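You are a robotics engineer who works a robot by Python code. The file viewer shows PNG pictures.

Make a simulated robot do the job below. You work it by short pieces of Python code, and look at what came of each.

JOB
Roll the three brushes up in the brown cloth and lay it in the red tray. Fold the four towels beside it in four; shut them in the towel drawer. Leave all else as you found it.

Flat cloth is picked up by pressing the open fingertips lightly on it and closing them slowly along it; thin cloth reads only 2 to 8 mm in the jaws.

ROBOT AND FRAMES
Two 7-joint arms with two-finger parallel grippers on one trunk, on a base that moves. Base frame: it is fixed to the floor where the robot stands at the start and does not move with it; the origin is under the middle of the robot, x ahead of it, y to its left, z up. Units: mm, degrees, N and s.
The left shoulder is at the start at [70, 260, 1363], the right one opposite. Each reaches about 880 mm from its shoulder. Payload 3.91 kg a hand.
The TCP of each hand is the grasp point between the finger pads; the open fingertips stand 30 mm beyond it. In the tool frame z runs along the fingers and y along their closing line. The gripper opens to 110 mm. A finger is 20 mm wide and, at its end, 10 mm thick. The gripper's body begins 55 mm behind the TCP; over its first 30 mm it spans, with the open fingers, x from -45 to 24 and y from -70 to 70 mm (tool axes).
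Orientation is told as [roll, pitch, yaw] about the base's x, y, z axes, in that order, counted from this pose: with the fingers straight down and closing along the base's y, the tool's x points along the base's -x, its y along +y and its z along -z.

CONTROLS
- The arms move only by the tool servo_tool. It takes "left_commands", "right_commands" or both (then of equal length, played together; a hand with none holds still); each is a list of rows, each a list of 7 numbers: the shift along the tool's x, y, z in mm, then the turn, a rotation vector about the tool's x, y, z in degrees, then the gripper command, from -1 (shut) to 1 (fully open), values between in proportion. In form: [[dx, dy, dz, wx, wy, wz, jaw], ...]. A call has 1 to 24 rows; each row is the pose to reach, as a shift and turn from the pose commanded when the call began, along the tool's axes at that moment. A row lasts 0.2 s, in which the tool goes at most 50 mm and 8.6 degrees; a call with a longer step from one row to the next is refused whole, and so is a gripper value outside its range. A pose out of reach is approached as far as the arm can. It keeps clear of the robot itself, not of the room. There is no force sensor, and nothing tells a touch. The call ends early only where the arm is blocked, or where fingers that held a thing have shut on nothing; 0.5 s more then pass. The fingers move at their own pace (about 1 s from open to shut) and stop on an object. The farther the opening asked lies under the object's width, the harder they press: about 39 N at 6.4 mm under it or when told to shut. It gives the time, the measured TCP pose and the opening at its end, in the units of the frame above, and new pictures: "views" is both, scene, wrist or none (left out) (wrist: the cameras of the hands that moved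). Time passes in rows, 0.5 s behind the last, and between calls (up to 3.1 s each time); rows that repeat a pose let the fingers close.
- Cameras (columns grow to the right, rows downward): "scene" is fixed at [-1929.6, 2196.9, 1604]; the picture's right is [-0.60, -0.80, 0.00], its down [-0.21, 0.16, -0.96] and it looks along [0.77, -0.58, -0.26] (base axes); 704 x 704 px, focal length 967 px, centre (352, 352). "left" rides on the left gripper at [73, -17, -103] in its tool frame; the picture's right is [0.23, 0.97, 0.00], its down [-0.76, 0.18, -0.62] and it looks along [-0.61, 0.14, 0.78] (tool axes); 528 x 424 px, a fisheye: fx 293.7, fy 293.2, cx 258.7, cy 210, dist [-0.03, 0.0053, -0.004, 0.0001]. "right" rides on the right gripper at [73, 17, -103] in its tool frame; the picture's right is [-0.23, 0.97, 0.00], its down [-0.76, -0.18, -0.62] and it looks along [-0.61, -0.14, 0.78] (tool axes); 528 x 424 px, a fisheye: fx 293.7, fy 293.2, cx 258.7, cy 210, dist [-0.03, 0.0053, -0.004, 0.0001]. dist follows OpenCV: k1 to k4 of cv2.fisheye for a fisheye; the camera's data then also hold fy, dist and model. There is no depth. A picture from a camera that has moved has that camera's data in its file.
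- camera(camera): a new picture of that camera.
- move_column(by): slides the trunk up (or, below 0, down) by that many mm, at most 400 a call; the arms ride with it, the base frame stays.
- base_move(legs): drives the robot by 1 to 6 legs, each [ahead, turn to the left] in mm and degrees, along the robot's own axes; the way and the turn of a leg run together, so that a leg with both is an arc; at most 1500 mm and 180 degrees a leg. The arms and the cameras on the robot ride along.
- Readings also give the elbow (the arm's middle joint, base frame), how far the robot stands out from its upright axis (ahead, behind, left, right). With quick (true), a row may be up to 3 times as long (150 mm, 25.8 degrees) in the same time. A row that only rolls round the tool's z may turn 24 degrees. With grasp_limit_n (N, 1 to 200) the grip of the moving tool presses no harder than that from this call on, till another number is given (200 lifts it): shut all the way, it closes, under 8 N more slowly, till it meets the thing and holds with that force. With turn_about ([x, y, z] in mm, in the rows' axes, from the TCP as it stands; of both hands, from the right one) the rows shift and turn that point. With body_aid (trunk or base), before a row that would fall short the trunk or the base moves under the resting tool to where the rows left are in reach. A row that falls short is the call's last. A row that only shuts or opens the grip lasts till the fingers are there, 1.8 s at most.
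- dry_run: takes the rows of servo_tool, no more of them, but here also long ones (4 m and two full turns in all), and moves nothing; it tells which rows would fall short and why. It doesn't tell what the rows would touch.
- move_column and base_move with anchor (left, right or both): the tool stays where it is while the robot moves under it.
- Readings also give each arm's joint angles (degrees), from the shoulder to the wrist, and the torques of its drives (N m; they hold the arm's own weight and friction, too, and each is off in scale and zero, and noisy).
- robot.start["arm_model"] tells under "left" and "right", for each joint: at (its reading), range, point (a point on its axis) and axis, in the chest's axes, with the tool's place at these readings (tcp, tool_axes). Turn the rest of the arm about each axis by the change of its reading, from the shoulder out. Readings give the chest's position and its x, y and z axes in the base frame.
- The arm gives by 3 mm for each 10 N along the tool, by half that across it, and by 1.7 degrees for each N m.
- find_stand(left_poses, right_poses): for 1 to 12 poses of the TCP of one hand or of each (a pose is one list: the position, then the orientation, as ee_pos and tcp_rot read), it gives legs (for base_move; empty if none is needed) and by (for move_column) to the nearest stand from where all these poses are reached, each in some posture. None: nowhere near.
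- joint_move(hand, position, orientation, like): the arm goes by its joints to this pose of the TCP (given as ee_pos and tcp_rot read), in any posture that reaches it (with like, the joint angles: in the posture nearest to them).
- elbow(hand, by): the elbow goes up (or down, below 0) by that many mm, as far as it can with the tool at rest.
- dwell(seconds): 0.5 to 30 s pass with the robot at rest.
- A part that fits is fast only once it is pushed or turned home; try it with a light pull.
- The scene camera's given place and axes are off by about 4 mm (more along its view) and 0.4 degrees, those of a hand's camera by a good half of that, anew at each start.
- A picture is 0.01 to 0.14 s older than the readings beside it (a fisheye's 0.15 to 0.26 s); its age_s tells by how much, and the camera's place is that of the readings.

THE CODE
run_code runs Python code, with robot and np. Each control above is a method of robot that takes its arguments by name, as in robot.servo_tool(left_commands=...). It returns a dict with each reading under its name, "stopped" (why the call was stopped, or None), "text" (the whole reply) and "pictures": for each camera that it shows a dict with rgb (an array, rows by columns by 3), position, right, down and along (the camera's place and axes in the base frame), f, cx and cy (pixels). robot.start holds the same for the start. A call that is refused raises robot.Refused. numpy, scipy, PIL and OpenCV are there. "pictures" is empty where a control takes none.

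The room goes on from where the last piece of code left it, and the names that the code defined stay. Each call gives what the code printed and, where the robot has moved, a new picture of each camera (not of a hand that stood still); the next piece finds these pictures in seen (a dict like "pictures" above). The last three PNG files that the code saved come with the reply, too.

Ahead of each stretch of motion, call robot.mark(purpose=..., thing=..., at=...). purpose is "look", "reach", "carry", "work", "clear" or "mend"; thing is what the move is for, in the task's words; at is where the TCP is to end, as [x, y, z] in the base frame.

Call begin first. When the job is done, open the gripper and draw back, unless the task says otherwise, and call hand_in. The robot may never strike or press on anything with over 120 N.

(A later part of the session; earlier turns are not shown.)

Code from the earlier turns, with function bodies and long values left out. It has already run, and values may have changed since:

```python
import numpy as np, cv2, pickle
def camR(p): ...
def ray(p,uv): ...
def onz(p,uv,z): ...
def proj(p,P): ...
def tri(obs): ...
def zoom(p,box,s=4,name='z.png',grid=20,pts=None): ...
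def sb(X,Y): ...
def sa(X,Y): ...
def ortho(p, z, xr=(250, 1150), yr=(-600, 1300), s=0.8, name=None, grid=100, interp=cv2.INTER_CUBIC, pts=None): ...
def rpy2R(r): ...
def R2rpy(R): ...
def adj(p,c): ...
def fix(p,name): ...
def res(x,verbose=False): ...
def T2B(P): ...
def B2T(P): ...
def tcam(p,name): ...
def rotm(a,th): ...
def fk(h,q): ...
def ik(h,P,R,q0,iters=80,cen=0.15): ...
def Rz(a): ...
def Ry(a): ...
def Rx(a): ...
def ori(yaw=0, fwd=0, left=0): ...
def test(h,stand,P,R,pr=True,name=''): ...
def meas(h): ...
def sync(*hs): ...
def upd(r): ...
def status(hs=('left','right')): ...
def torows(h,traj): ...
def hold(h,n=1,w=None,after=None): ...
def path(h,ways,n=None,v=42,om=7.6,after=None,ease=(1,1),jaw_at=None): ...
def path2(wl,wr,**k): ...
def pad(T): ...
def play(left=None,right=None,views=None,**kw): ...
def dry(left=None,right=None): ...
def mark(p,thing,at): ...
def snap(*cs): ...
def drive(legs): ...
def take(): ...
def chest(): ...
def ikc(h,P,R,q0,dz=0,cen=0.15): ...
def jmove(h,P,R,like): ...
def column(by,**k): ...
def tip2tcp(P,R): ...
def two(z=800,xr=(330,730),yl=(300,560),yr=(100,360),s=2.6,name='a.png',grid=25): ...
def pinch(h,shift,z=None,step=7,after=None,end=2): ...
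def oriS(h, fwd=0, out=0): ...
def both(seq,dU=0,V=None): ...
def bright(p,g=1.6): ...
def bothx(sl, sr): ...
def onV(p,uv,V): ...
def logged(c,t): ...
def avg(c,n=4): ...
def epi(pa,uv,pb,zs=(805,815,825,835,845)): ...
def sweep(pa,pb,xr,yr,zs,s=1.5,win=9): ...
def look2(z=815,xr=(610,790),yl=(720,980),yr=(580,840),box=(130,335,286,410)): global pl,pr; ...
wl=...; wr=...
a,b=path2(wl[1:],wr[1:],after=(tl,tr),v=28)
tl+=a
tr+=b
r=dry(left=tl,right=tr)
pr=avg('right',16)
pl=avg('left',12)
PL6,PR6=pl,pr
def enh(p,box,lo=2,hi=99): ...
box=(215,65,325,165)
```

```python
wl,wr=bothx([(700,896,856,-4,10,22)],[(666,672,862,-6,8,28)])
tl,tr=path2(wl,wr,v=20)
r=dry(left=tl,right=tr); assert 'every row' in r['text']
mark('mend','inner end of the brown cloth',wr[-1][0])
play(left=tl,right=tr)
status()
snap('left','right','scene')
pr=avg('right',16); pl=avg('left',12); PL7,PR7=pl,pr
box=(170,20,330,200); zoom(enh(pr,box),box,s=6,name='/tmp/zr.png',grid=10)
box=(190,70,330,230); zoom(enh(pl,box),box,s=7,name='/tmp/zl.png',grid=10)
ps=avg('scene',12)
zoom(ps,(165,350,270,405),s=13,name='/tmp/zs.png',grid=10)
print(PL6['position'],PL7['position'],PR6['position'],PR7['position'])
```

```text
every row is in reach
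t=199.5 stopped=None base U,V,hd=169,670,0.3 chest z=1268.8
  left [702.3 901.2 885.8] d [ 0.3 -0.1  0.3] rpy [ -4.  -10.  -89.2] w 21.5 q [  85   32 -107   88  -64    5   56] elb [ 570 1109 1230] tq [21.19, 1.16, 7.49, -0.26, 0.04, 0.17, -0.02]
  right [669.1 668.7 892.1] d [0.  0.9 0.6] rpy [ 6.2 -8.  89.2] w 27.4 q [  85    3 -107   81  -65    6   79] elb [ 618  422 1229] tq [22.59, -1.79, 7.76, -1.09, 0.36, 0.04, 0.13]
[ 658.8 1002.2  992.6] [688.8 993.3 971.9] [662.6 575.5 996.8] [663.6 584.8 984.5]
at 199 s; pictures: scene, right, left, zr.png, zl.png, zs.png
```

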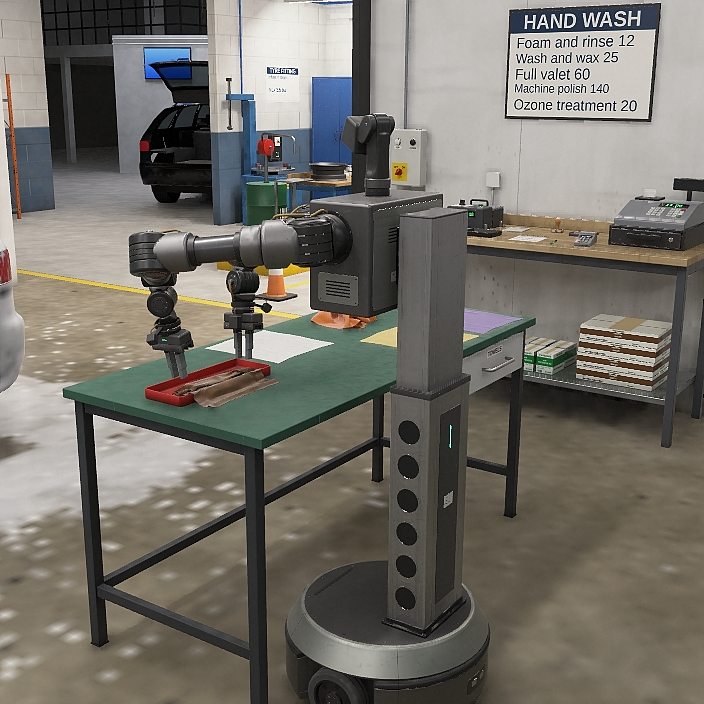

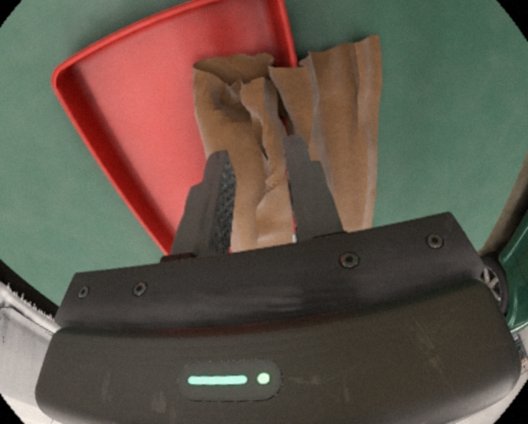

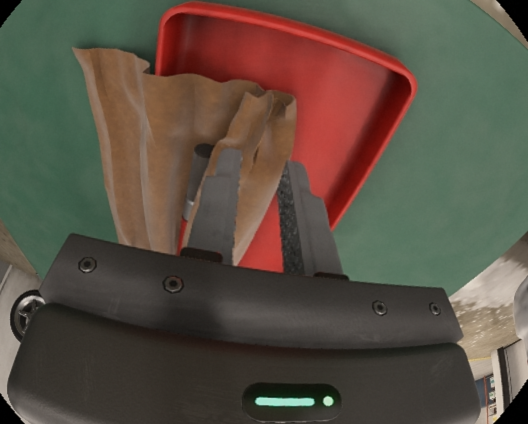

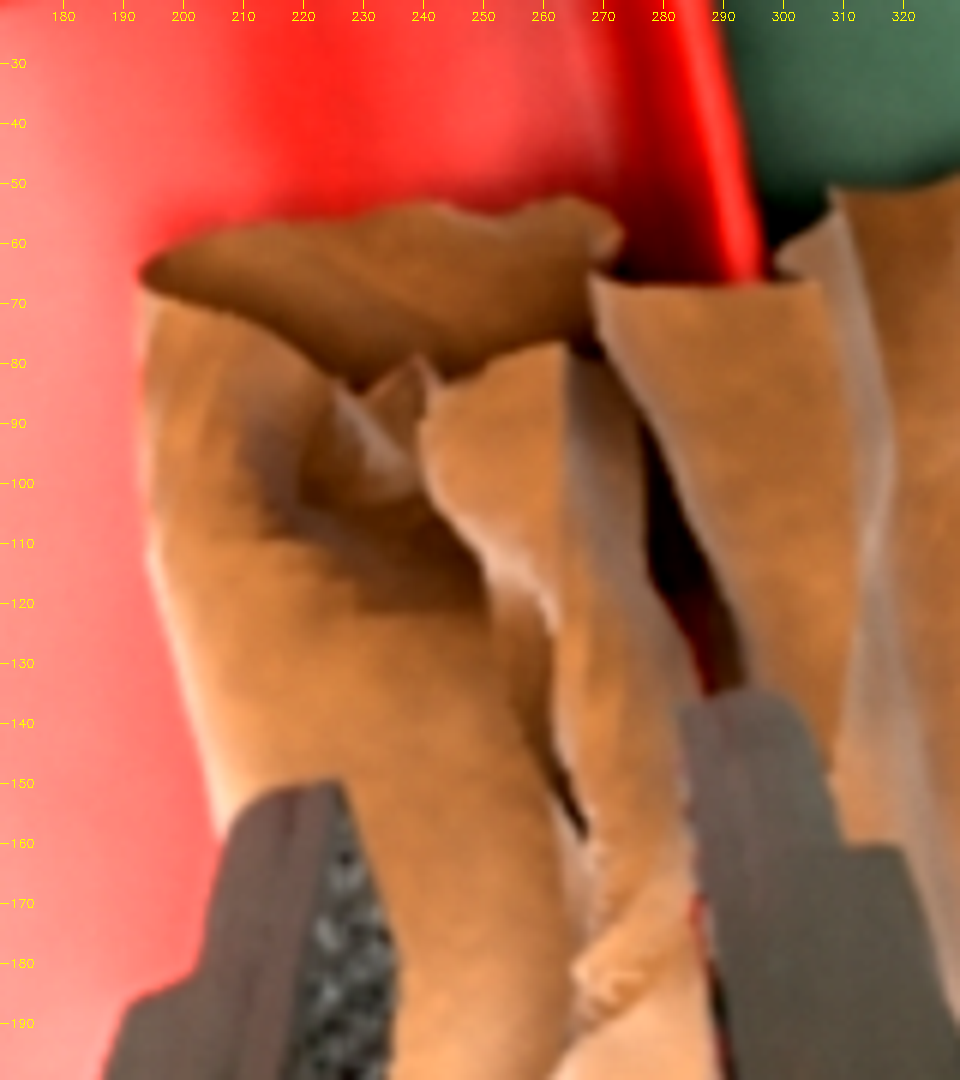

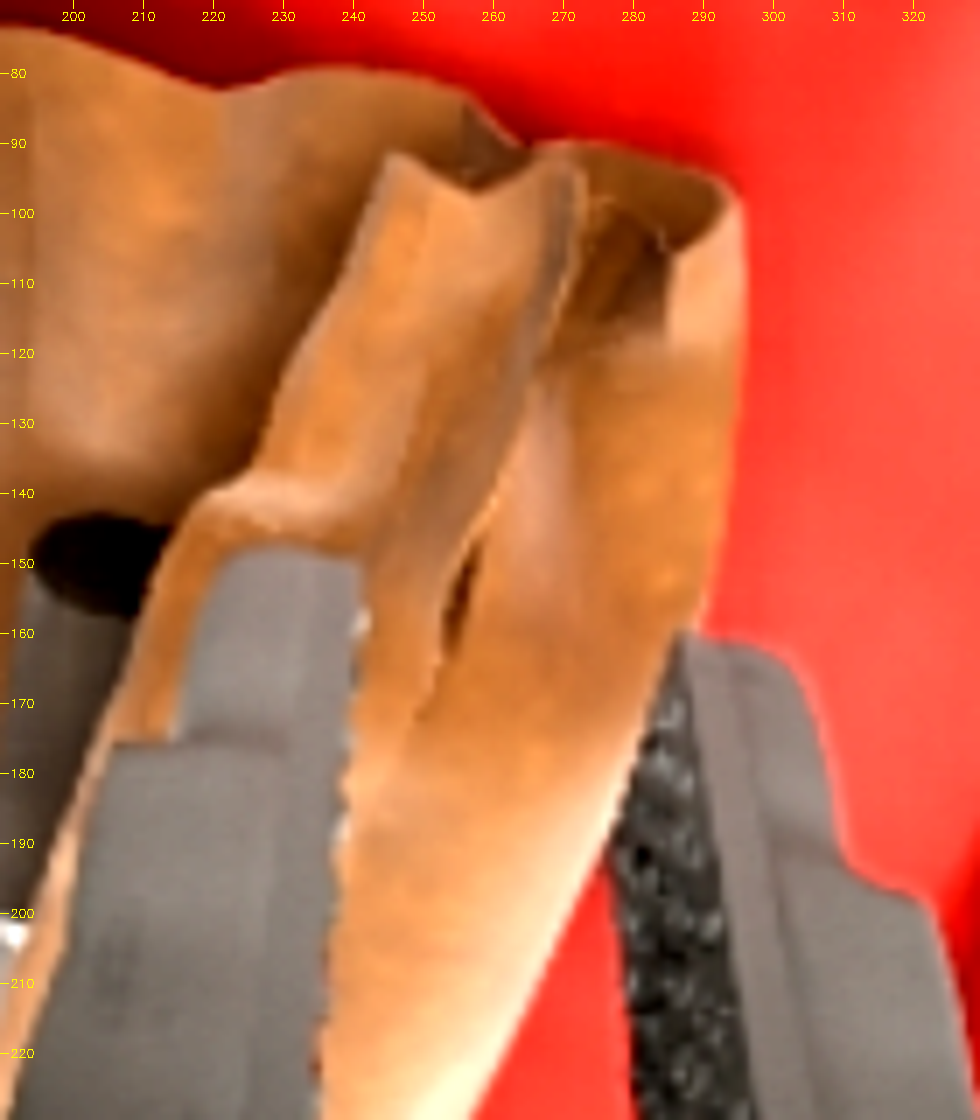

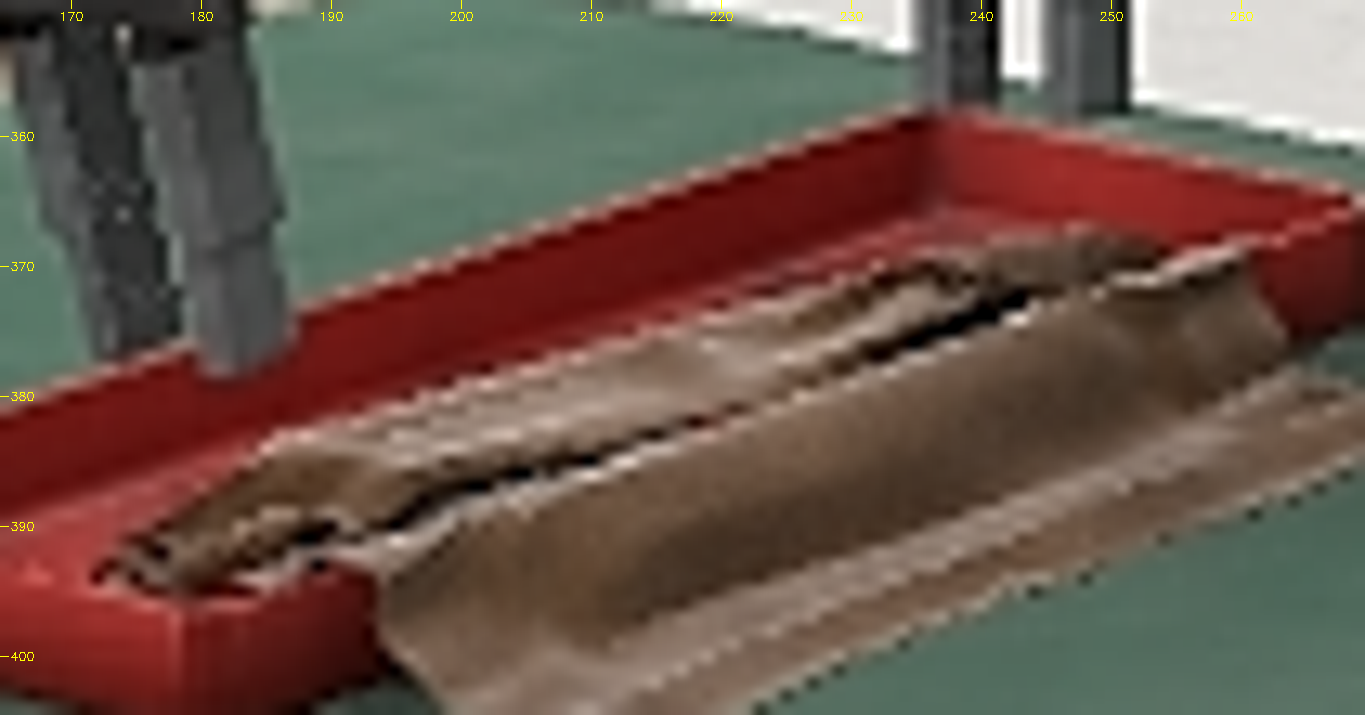

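```python
def t2(a,ua,b,ub):
    P,e=tri([(a,ua),(b,ub)]); return np.round(P,1),np.round(np.abs(e).max(),1)
for n,ua,ub in [('stub corner',(303,82),(272,93)),('crease corner',(277.5,78),(246,91.5)),('valley',(289.5,83.5),(257,97.5)),('edge mid',(285,131),(255.5,149)),('hump',(255,120),(224,139)),('far bight',(319,84),(295,99)),('inner notch',(311,90),(285,106)),('inner kink',(309,100),(284,118)),('brush tip',(234,123.5),(204,143.5))]:
    print(n,t2(PL6,ua,PL7,ub))
for n,ua,ub in [('hood corner',(284,48.5),(263.5,76.5)),('peak',(261.5,49),(239,78.5)),('hood end',(284,124),(267,159)),('far bight',(218,35),(192.5,66)),('base corner',(289,37),(268,65.5)),('hood kink',(269,78),(249,110))]:
    print(n,t2(PR6,ua,PR7,ub))
print(t2(PR7,(263.5,76.5),ps,(250.5,367.5)), t2(PR7,(268,65.5),ps,(256,369.5)))
for uv in [(263.5,76.5),(245,104),(262,125),(267,159),(276,110),(283,140),(266,181)]:
    P=np.array([onz(PR7,uv,z) for z in (820,830,840)])
    print(uv,np.round(P).tolist(),np.round(proj(ps,P),1).tolist())
```

```text
stub corner (array([695.2, 925.1, 824.3]), np.float64(1.8))
crease corner (array([680.7, 916.6, 811.3]), np.float64(0.8))
valley (array([688. , 919.1, 820.7]), np.float64(0.6))
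edge mid (array([695.2, 883.4, 822.7]), np.float64(2.3))
hump (array([673.5, 878.8, 812.2]), np.float64(0.9))
far bight (array([710.8, 917.1, 804.6]), np.float64(0.5))
inner notch (array([705.8, 912.7, 809.2]), np.float64(0.4))
inner kink (array([707.9, 902.7, 806.1]), np.float64(0.3))
brush tip (array([659. , 865.2, 803.5]), np.float64(0.5))
hood corner (array([653. , 639.1, 838.8]), np.float64(0.4))
peak (array([665.5, 638.9, 832.5]), np.float64(0.3))
hood end (array([662.7, 664.6, 876.3]), np.float64(0.2))
far bight (array([689.9, 629.4, 812. ]), np.float64(0.4))
base corner (array([645.5, 646.9, 798.9]), np.float64(0.5))
hood kink (array([665. , 653.6, 844.2]), np.float64(0.5))
(array([656.6, 646.7, 829.2]), np.float64(8.1)) (array([648.4, 639.4, 823.7]), np.float64(1.3))
(263.5, 76.5) [[651.0, 646.0, 820.0], [652.0, 642.0, 830.0], [653.0, 639.0, 840.0]] [[254.0, 371.1], [254.6, 367.5], [255.2, 363.8]]
(245, 104) [[666.0, 661.0, 820.0], [666.0, 656.0, 830.0], [666.0, 652.0, 840.0]] [[246.8, 371.4], [247.8, 367.8], [248.8, 364.1]]
(262, 125) [[660.0, 679.0, 820.0], [660.0, 673.0, 830.0], [660.0, 667.0, 840.0]] [[244.6, 373.2], [245.7, 369.4], [246.9, 365.6]]
(267, 159) [[662.0, 706.0, 820.0], [662.0, 699.0, 830.0], [662.0, 691.0, 840.0]] [[237.6, 375.3], [239.2, 371.3], [240.8, 367.4]]
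(276, 110) [[649.0, 670.0, 820.0], [650.0, 665.0, 830.0], [651.0, 660.0, 840.0]] [[249.3, 373.2], [250.2, 369.4], [251.0, 365.6]]
(283, 140) [[649.0, 694.0, 820.0], [649.0, 687.0, 830.0], [650.0, 681.0, 840.0]] [[244.0, 375.1], [245.2, 371.1], [246.4, 367.2]]
(266, 181) [[667.0, 725.0, 820.0], [667.0, 717.0, 830.0], [667.0, 708.0, 840.0]] [[231.8, 376.5], [233.8, 372.5], [235.7, 368.4]]
at 199 s; pictures: none, as the robot has not moved
```

```python
wl,wr=bothx([(696,902,830,-3,7,19),(696,902,812.5,-3,6,19)],[(660.5,667,842,-6,6,24),(660.5,667,822,-6,5,24)])
tl,tr=path2(wl,wr,v=14)
tl+=pinch('left',[-2,0,0],after=tl,step=6,end=3); tr+=pinch('right',[-7,0,0],after=tr,step=6,end=3)
r=dry(left=tl,right=tr); assert 'every row' in r['text']
mark('mend','inner end of the brown cloth',wr[-1][0])
play(left=tl,right=tr)
status()
look2(z=822,xr=(600,780))
```

```text
every row is in reach
t=201.5 stopped=None base U,V,hd=169,670,0.3 chest z=1268.8
  left [695.7 905.4 842.2] d [ 0.2  0.2 -0.1] rpy [ -2.8  -5.8 -89.8] w 2.2 q [  81   30 -109   86  -63    0   56] elb [ 572 1096 1206] tq [21.28, 1.58, 6.86, -0.07, -0.12, 0.24, -0.14]
  right [657.6 664.9 853.7] d [1.  0.5 2. ] rpy [ 5.9 -5.2 89.2] w 7.0 q [  82    1 -110   79  -65    2   79] elb [ 614  434 1204] tq [18.96, -2.53, 6.61, 0.11, 0.02, 0.36, 0.05]
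at 202 s; pictures: scene, right, left, left_now.png, right_now.png, o.png
```

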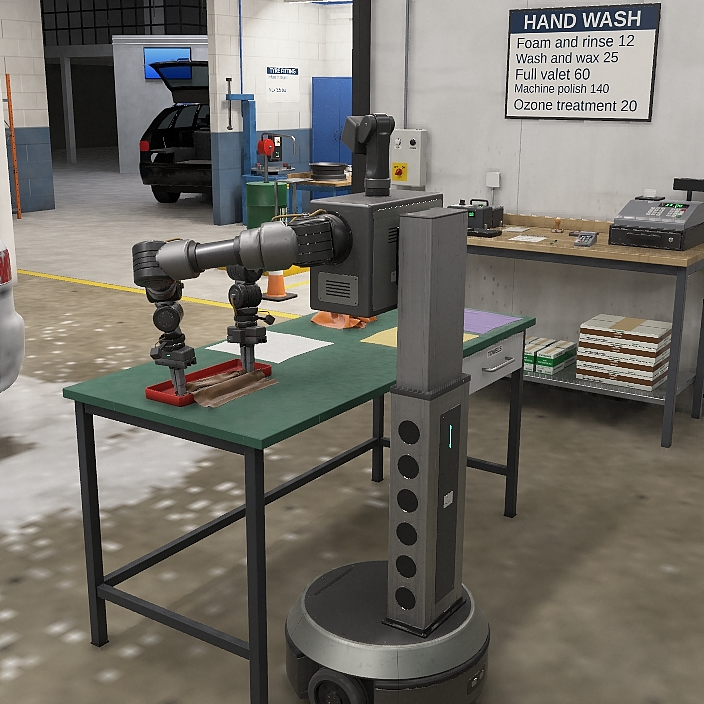

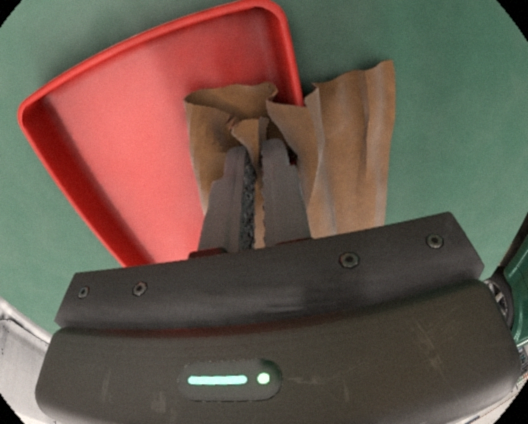

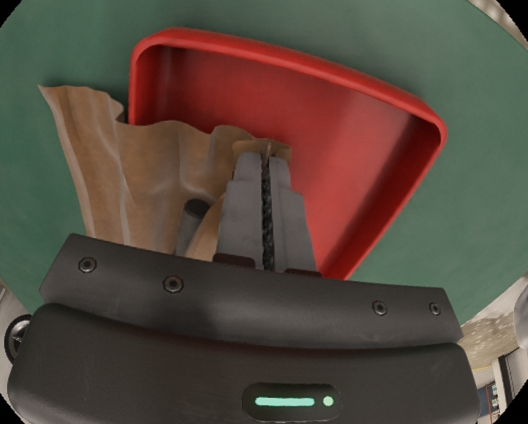

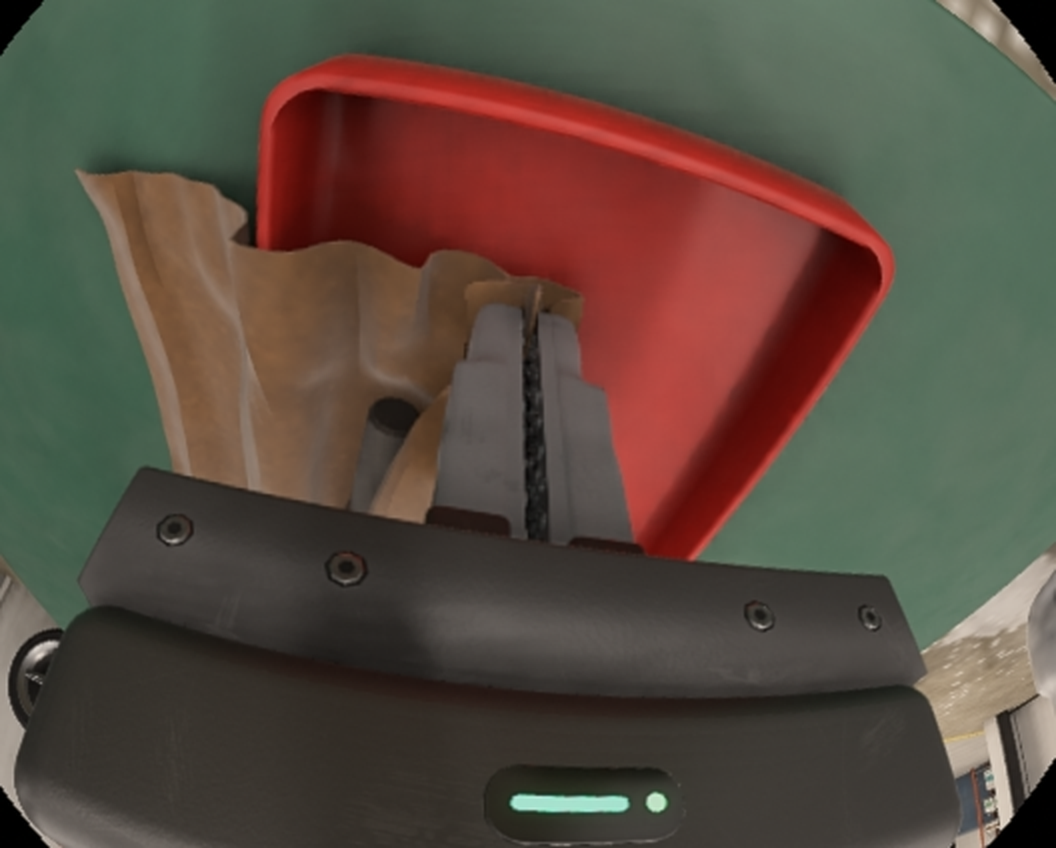

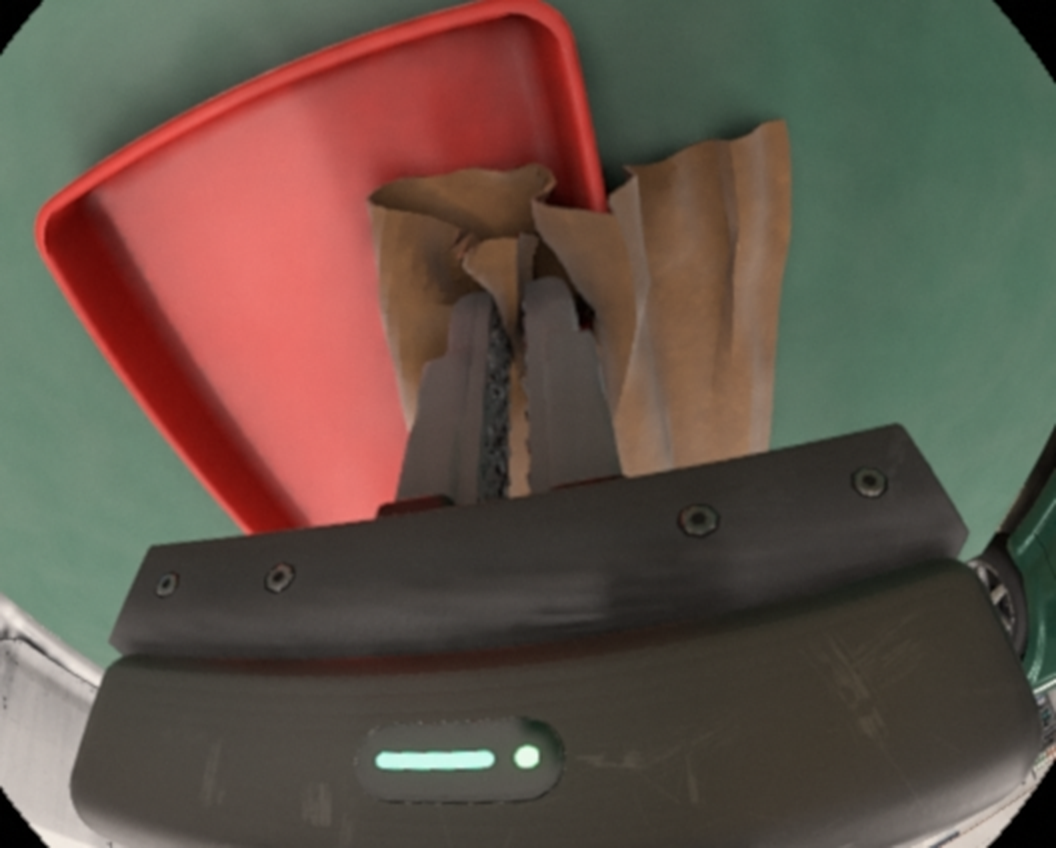

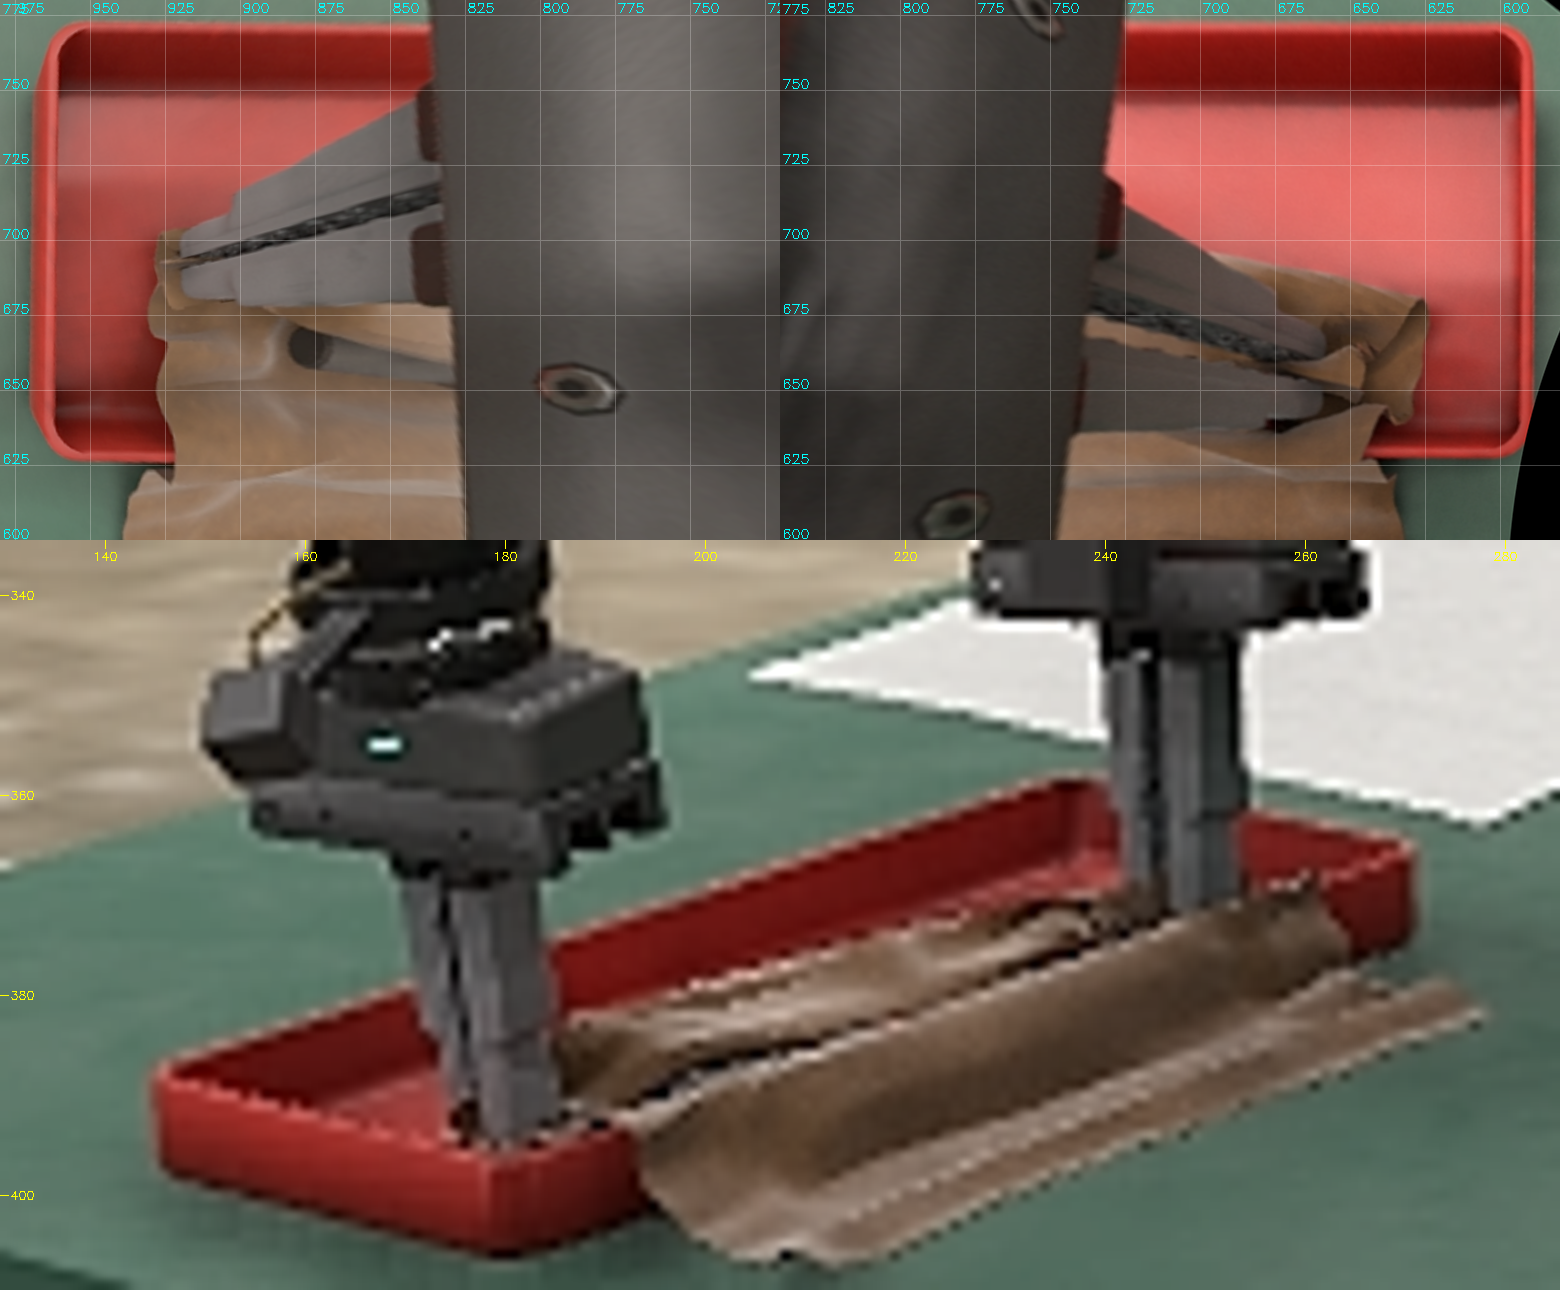

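```python
wl,wr=bothx([(693,903,835,0,9),(680,904,858,4,14)],[(660,666,840,-2,8),(660,664,860,4,14)])
tl,tr=path2(wl,wr,v=10)
r=dry(left=tl,right=tr); assert 'every row' in r['text']
mark('mend','inner end of the brown cloth',wr[-1][0])
play(left=tl,right=tr)
status()
look2(z=825,xr=(600,780))
```

```text
every row is in reach
t=203.3 stopped=None base U,V,hd=169,670,0.3 chest z=1267.6
  left [678.  911.3 887.5] d [0.  0.1 0.5] rpy [  4.1 -14.3 -90.9] w 2.2 q [  84   41 -106  102  -56   -4   57] elb [ 537 1159 1226] tq [19.29, 1.77, 8.08, 0.36, 0.27, 0.23, -0.1]
  right [657.6 657.5 889.3] d [-0.4  0.8  0.3] rpy [ -3.9 -14.   90.9] w 2.2 q [  84   11 -107   96  -58  -10   83] elb [ 616  372 1221] tq [21.8, -1.25, 8.59, -0.39, 0.35, -0.01, 0.01]
at 203 s; pictures: scene, right, left, left_now.png, right_now.png, o.png
```

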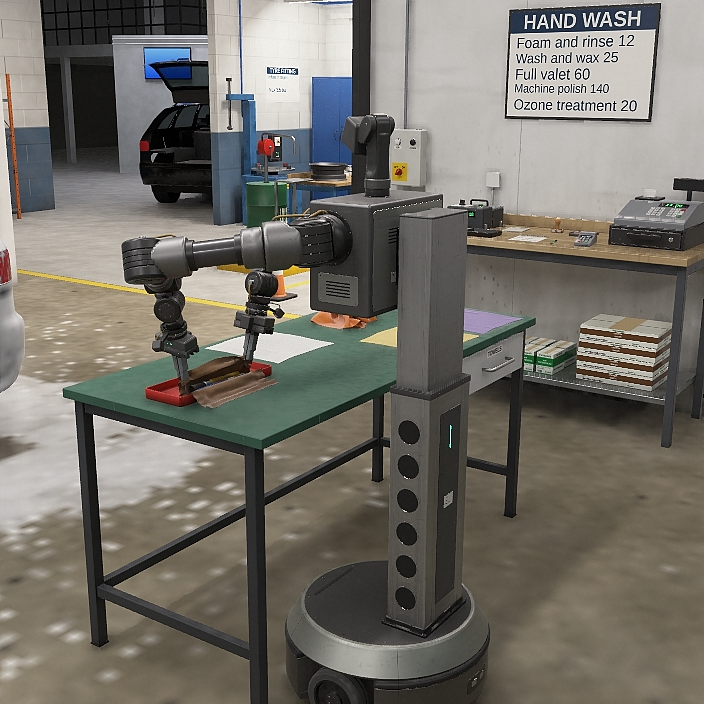

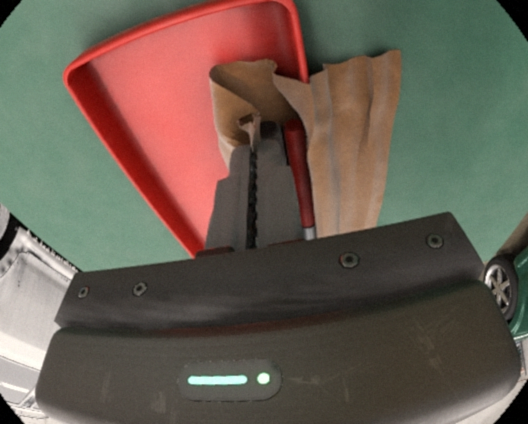

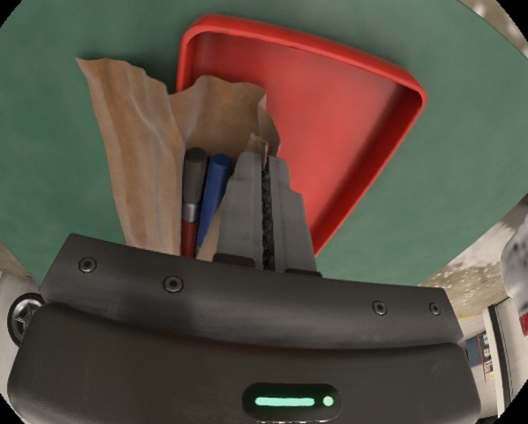

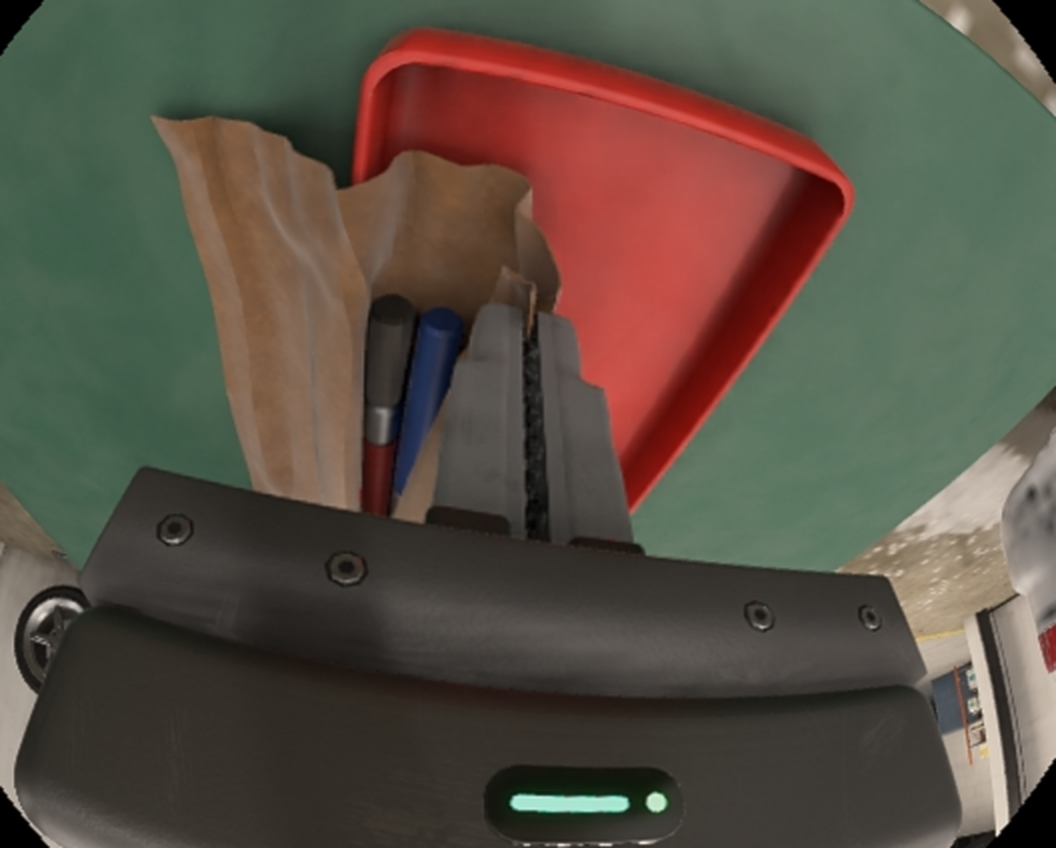

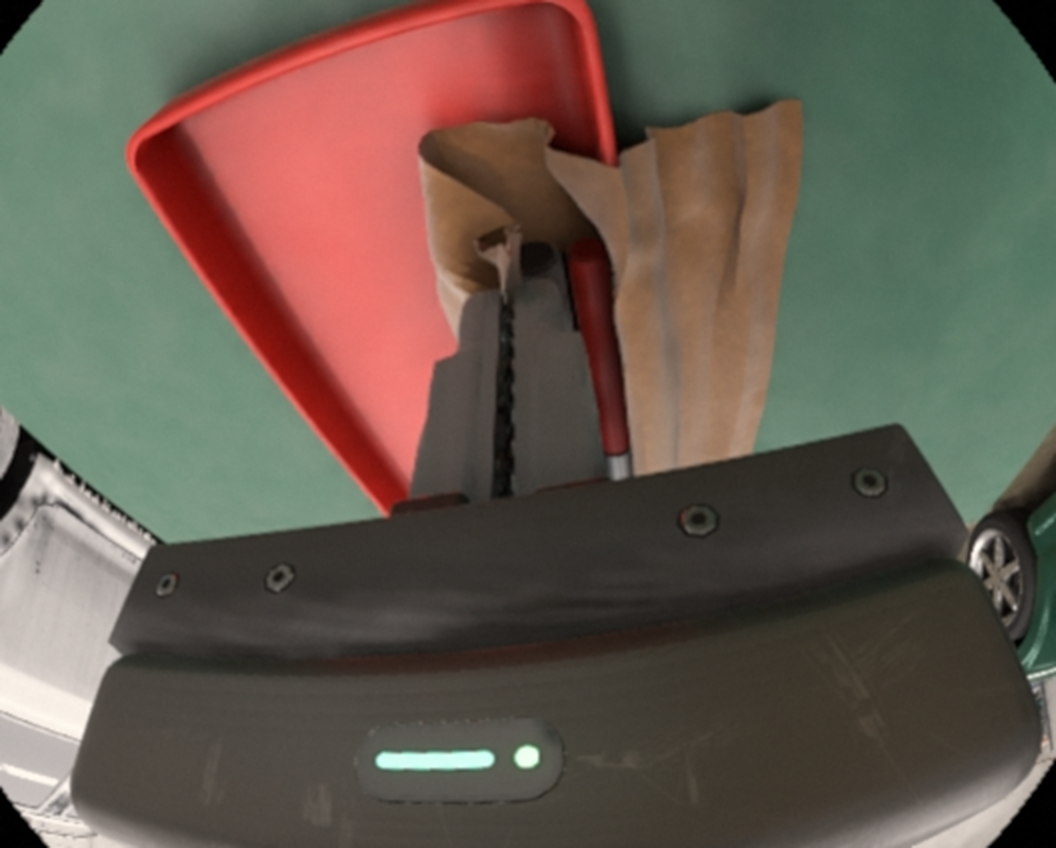

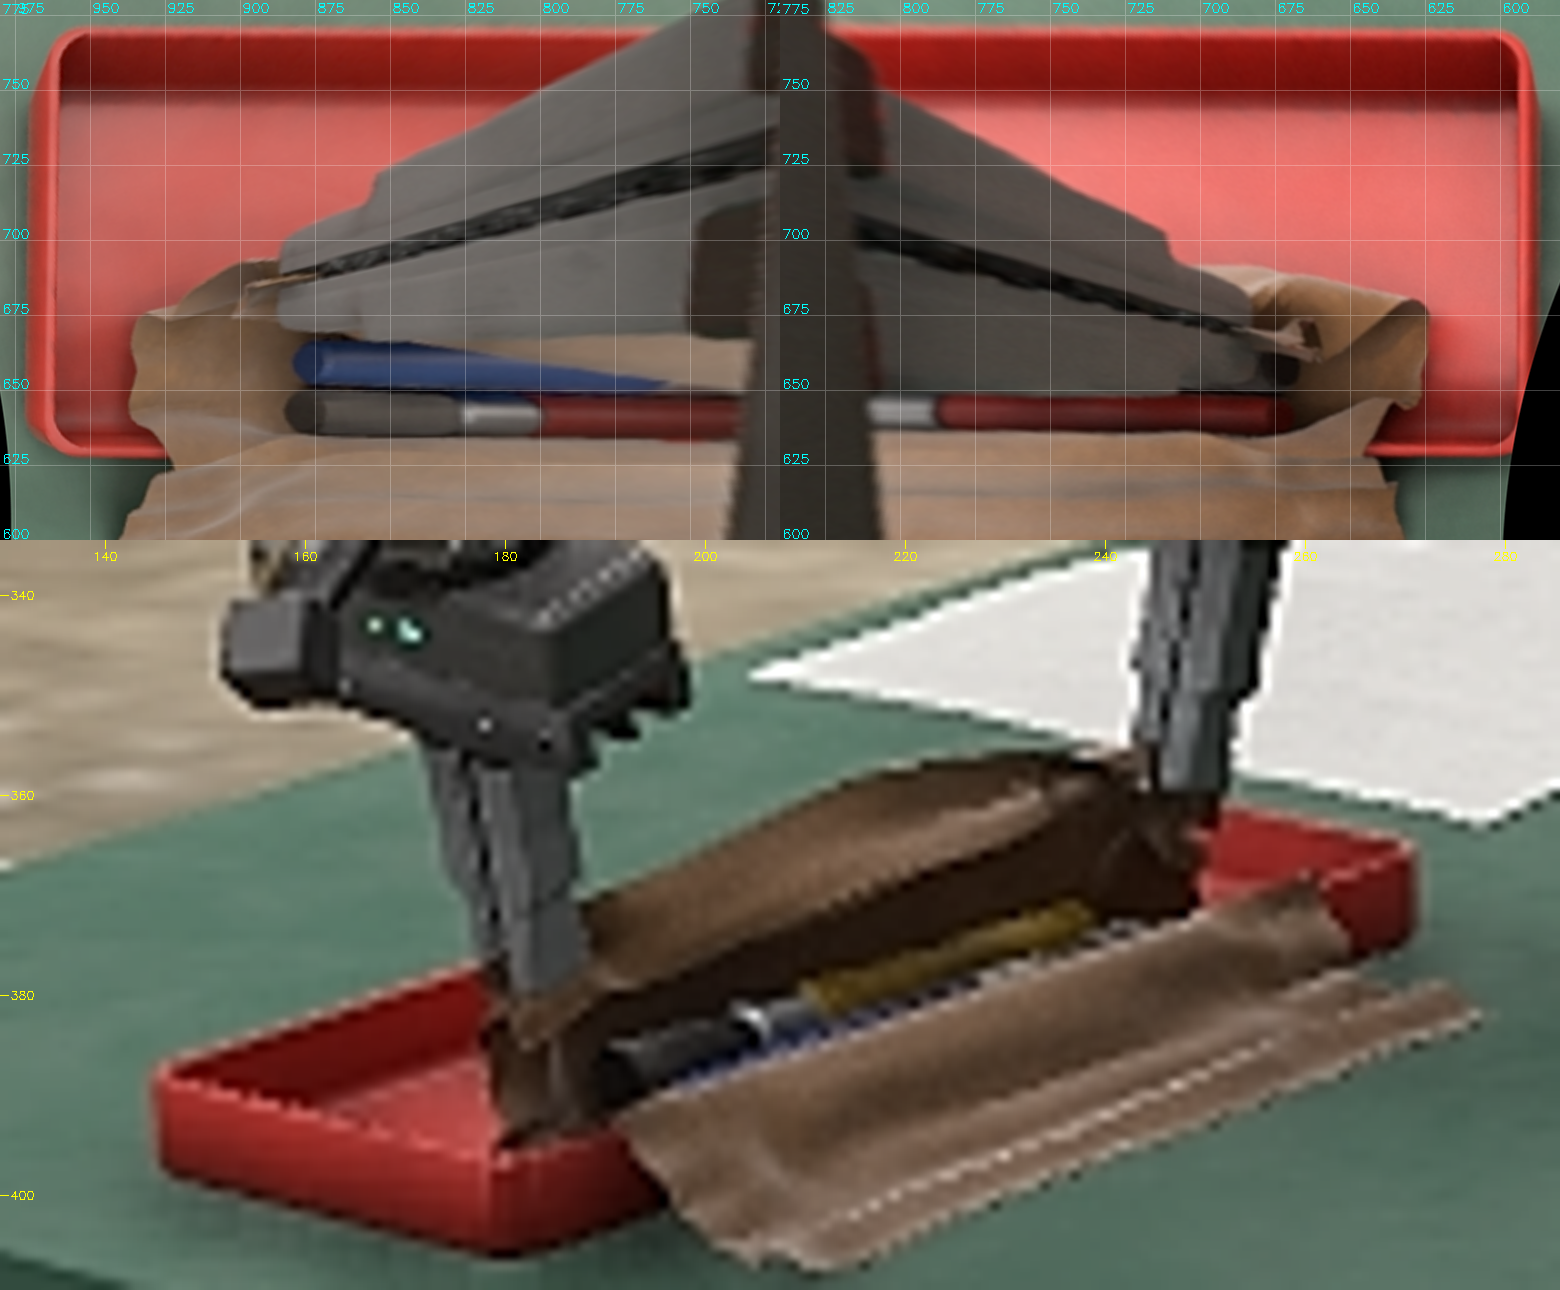

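```python
pr=avg('right',16); pl=avg('left',12); PL8,PR8=pl,pr
box=(200,50,310,180); zoom(enh(pr,box),box,s=8,name='/tmp/zr.png',grid=10)
box=(200,65,310,195); zoom(enh(pl,box),box,s=8,name='/tmp/zl.png',grid=10)
ps=avg('scene',16)
box=(170,345,260,400); zoom(bright(ps,1.5),box,s=15,name='/tmp/zs.png',grid=10)
```

```text
at 203 s; pictures: zr.png, zl.png, zs.png
```

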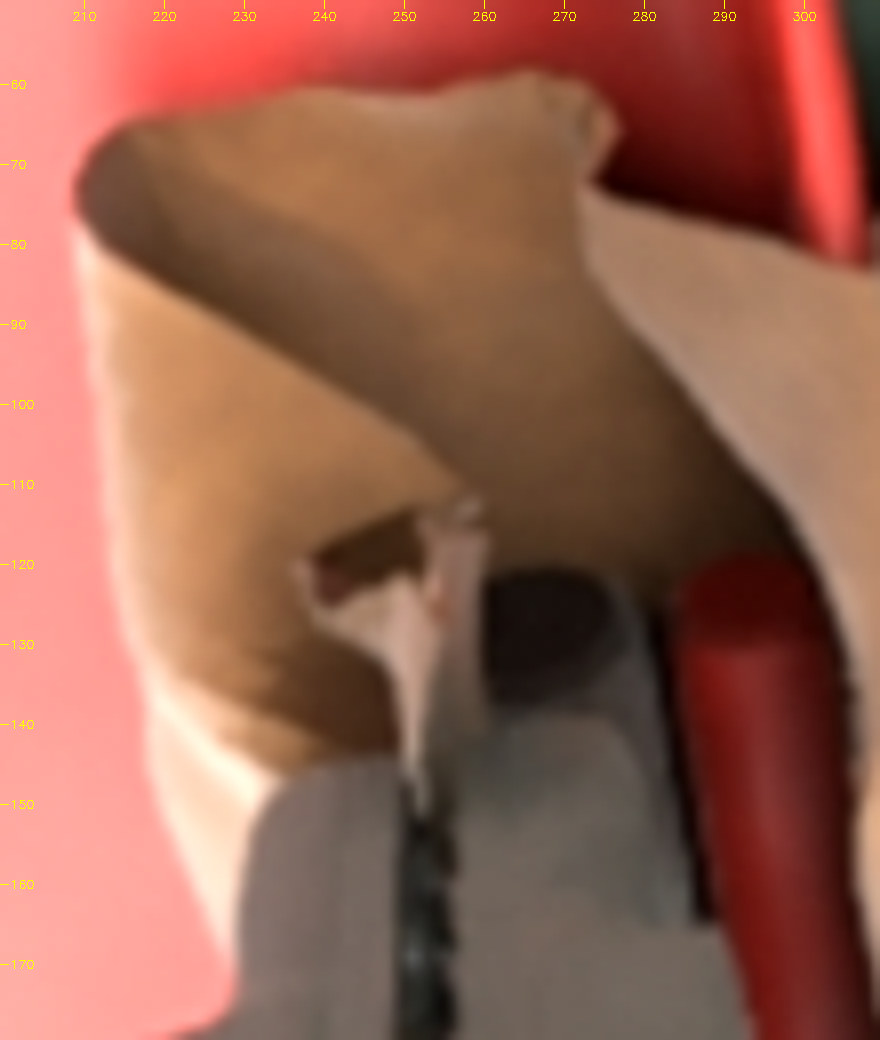

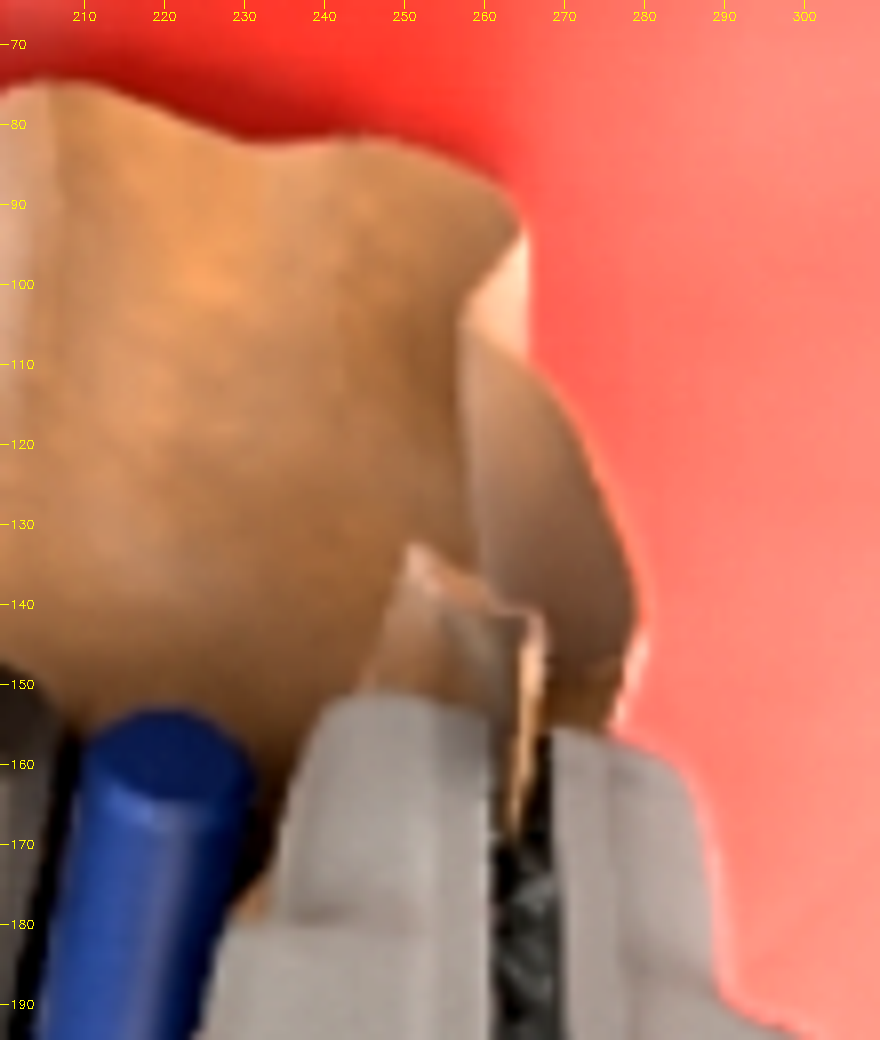

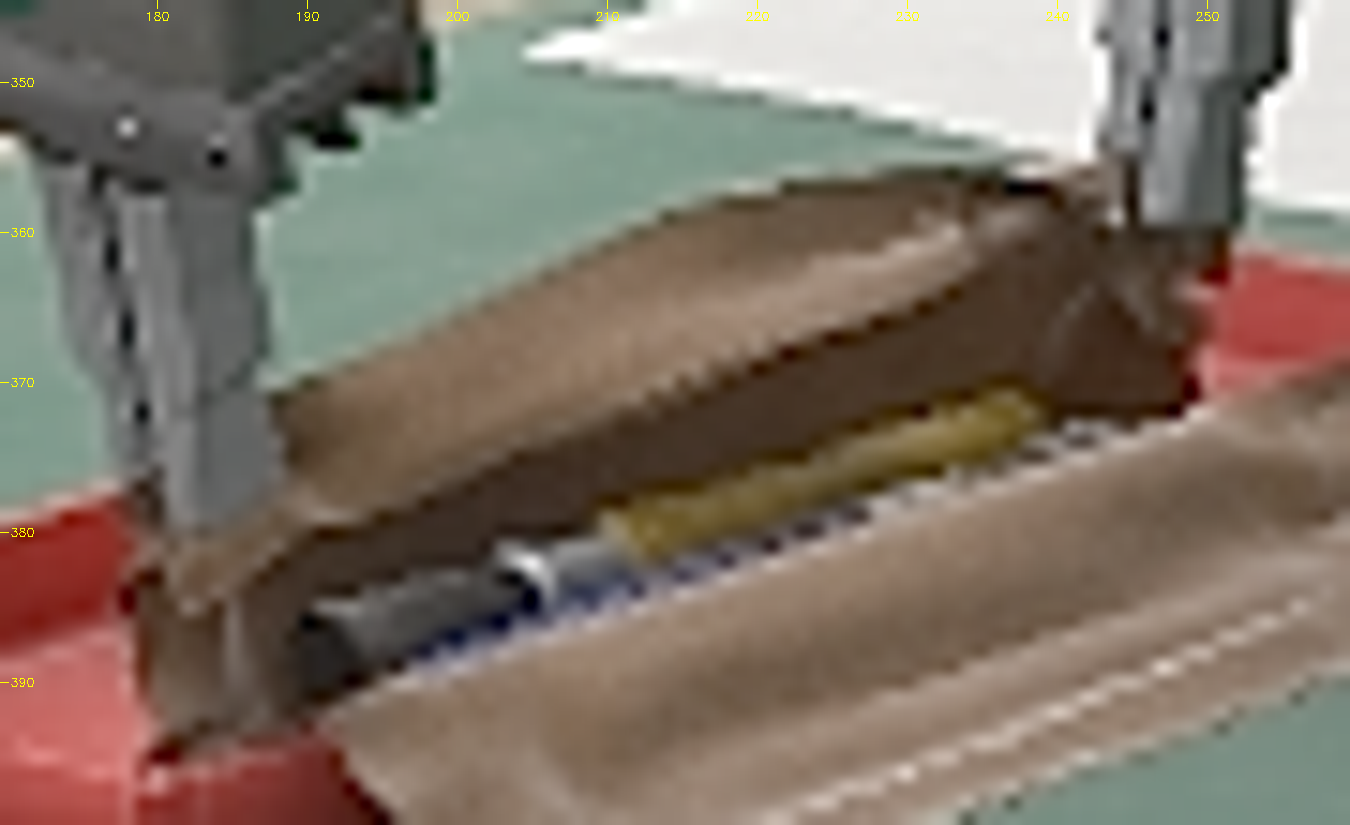

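```python
wl,wr=bothx([(668,904,850,16,13),(655,904,836,28,12)],[(654,664,850,16,13),(646,664,837,28,12)])
tl,tr=path2(wl,wr,v=10)
r=dry(left=tl,right=tr); assert 'every row' in r['text']
mark('mend','inner end of the brown cloth',wr[-1][0])
play(left=tl,right=tr)
status()
look2(z=828,xr=(600,780))
```

```text
every row is in reach
t=205.0 stopped=None base U,V,hd=169,670,0.3 chest z=1267.6
  left [641.4 910.8 862. ] d [0.2 0.6 0.1] rpy [ 28.6 -10.6 -95.6] w 2.2 q [  73   49 -108  120  -38  -43   48] elb [ 489 1199 1178] tq [15.36, 2.58, 6.42, 2.34, 0.66, -0.07, -0.1]
  right [631.8 659.  863. ] d [-0.5  1.2  0.1] rpy [-28.6 -10.6  95.8] w 2.2 q [  80    6 -115  109  -60  -47   94] elb [ 612  400 1190] tq [19.77, -1.82, 7.37, 0.43, 0.29, -0.34, 0.03]
at 205 s; pictures: scene, right, left, left_now.png, right_now.png, o.png
```

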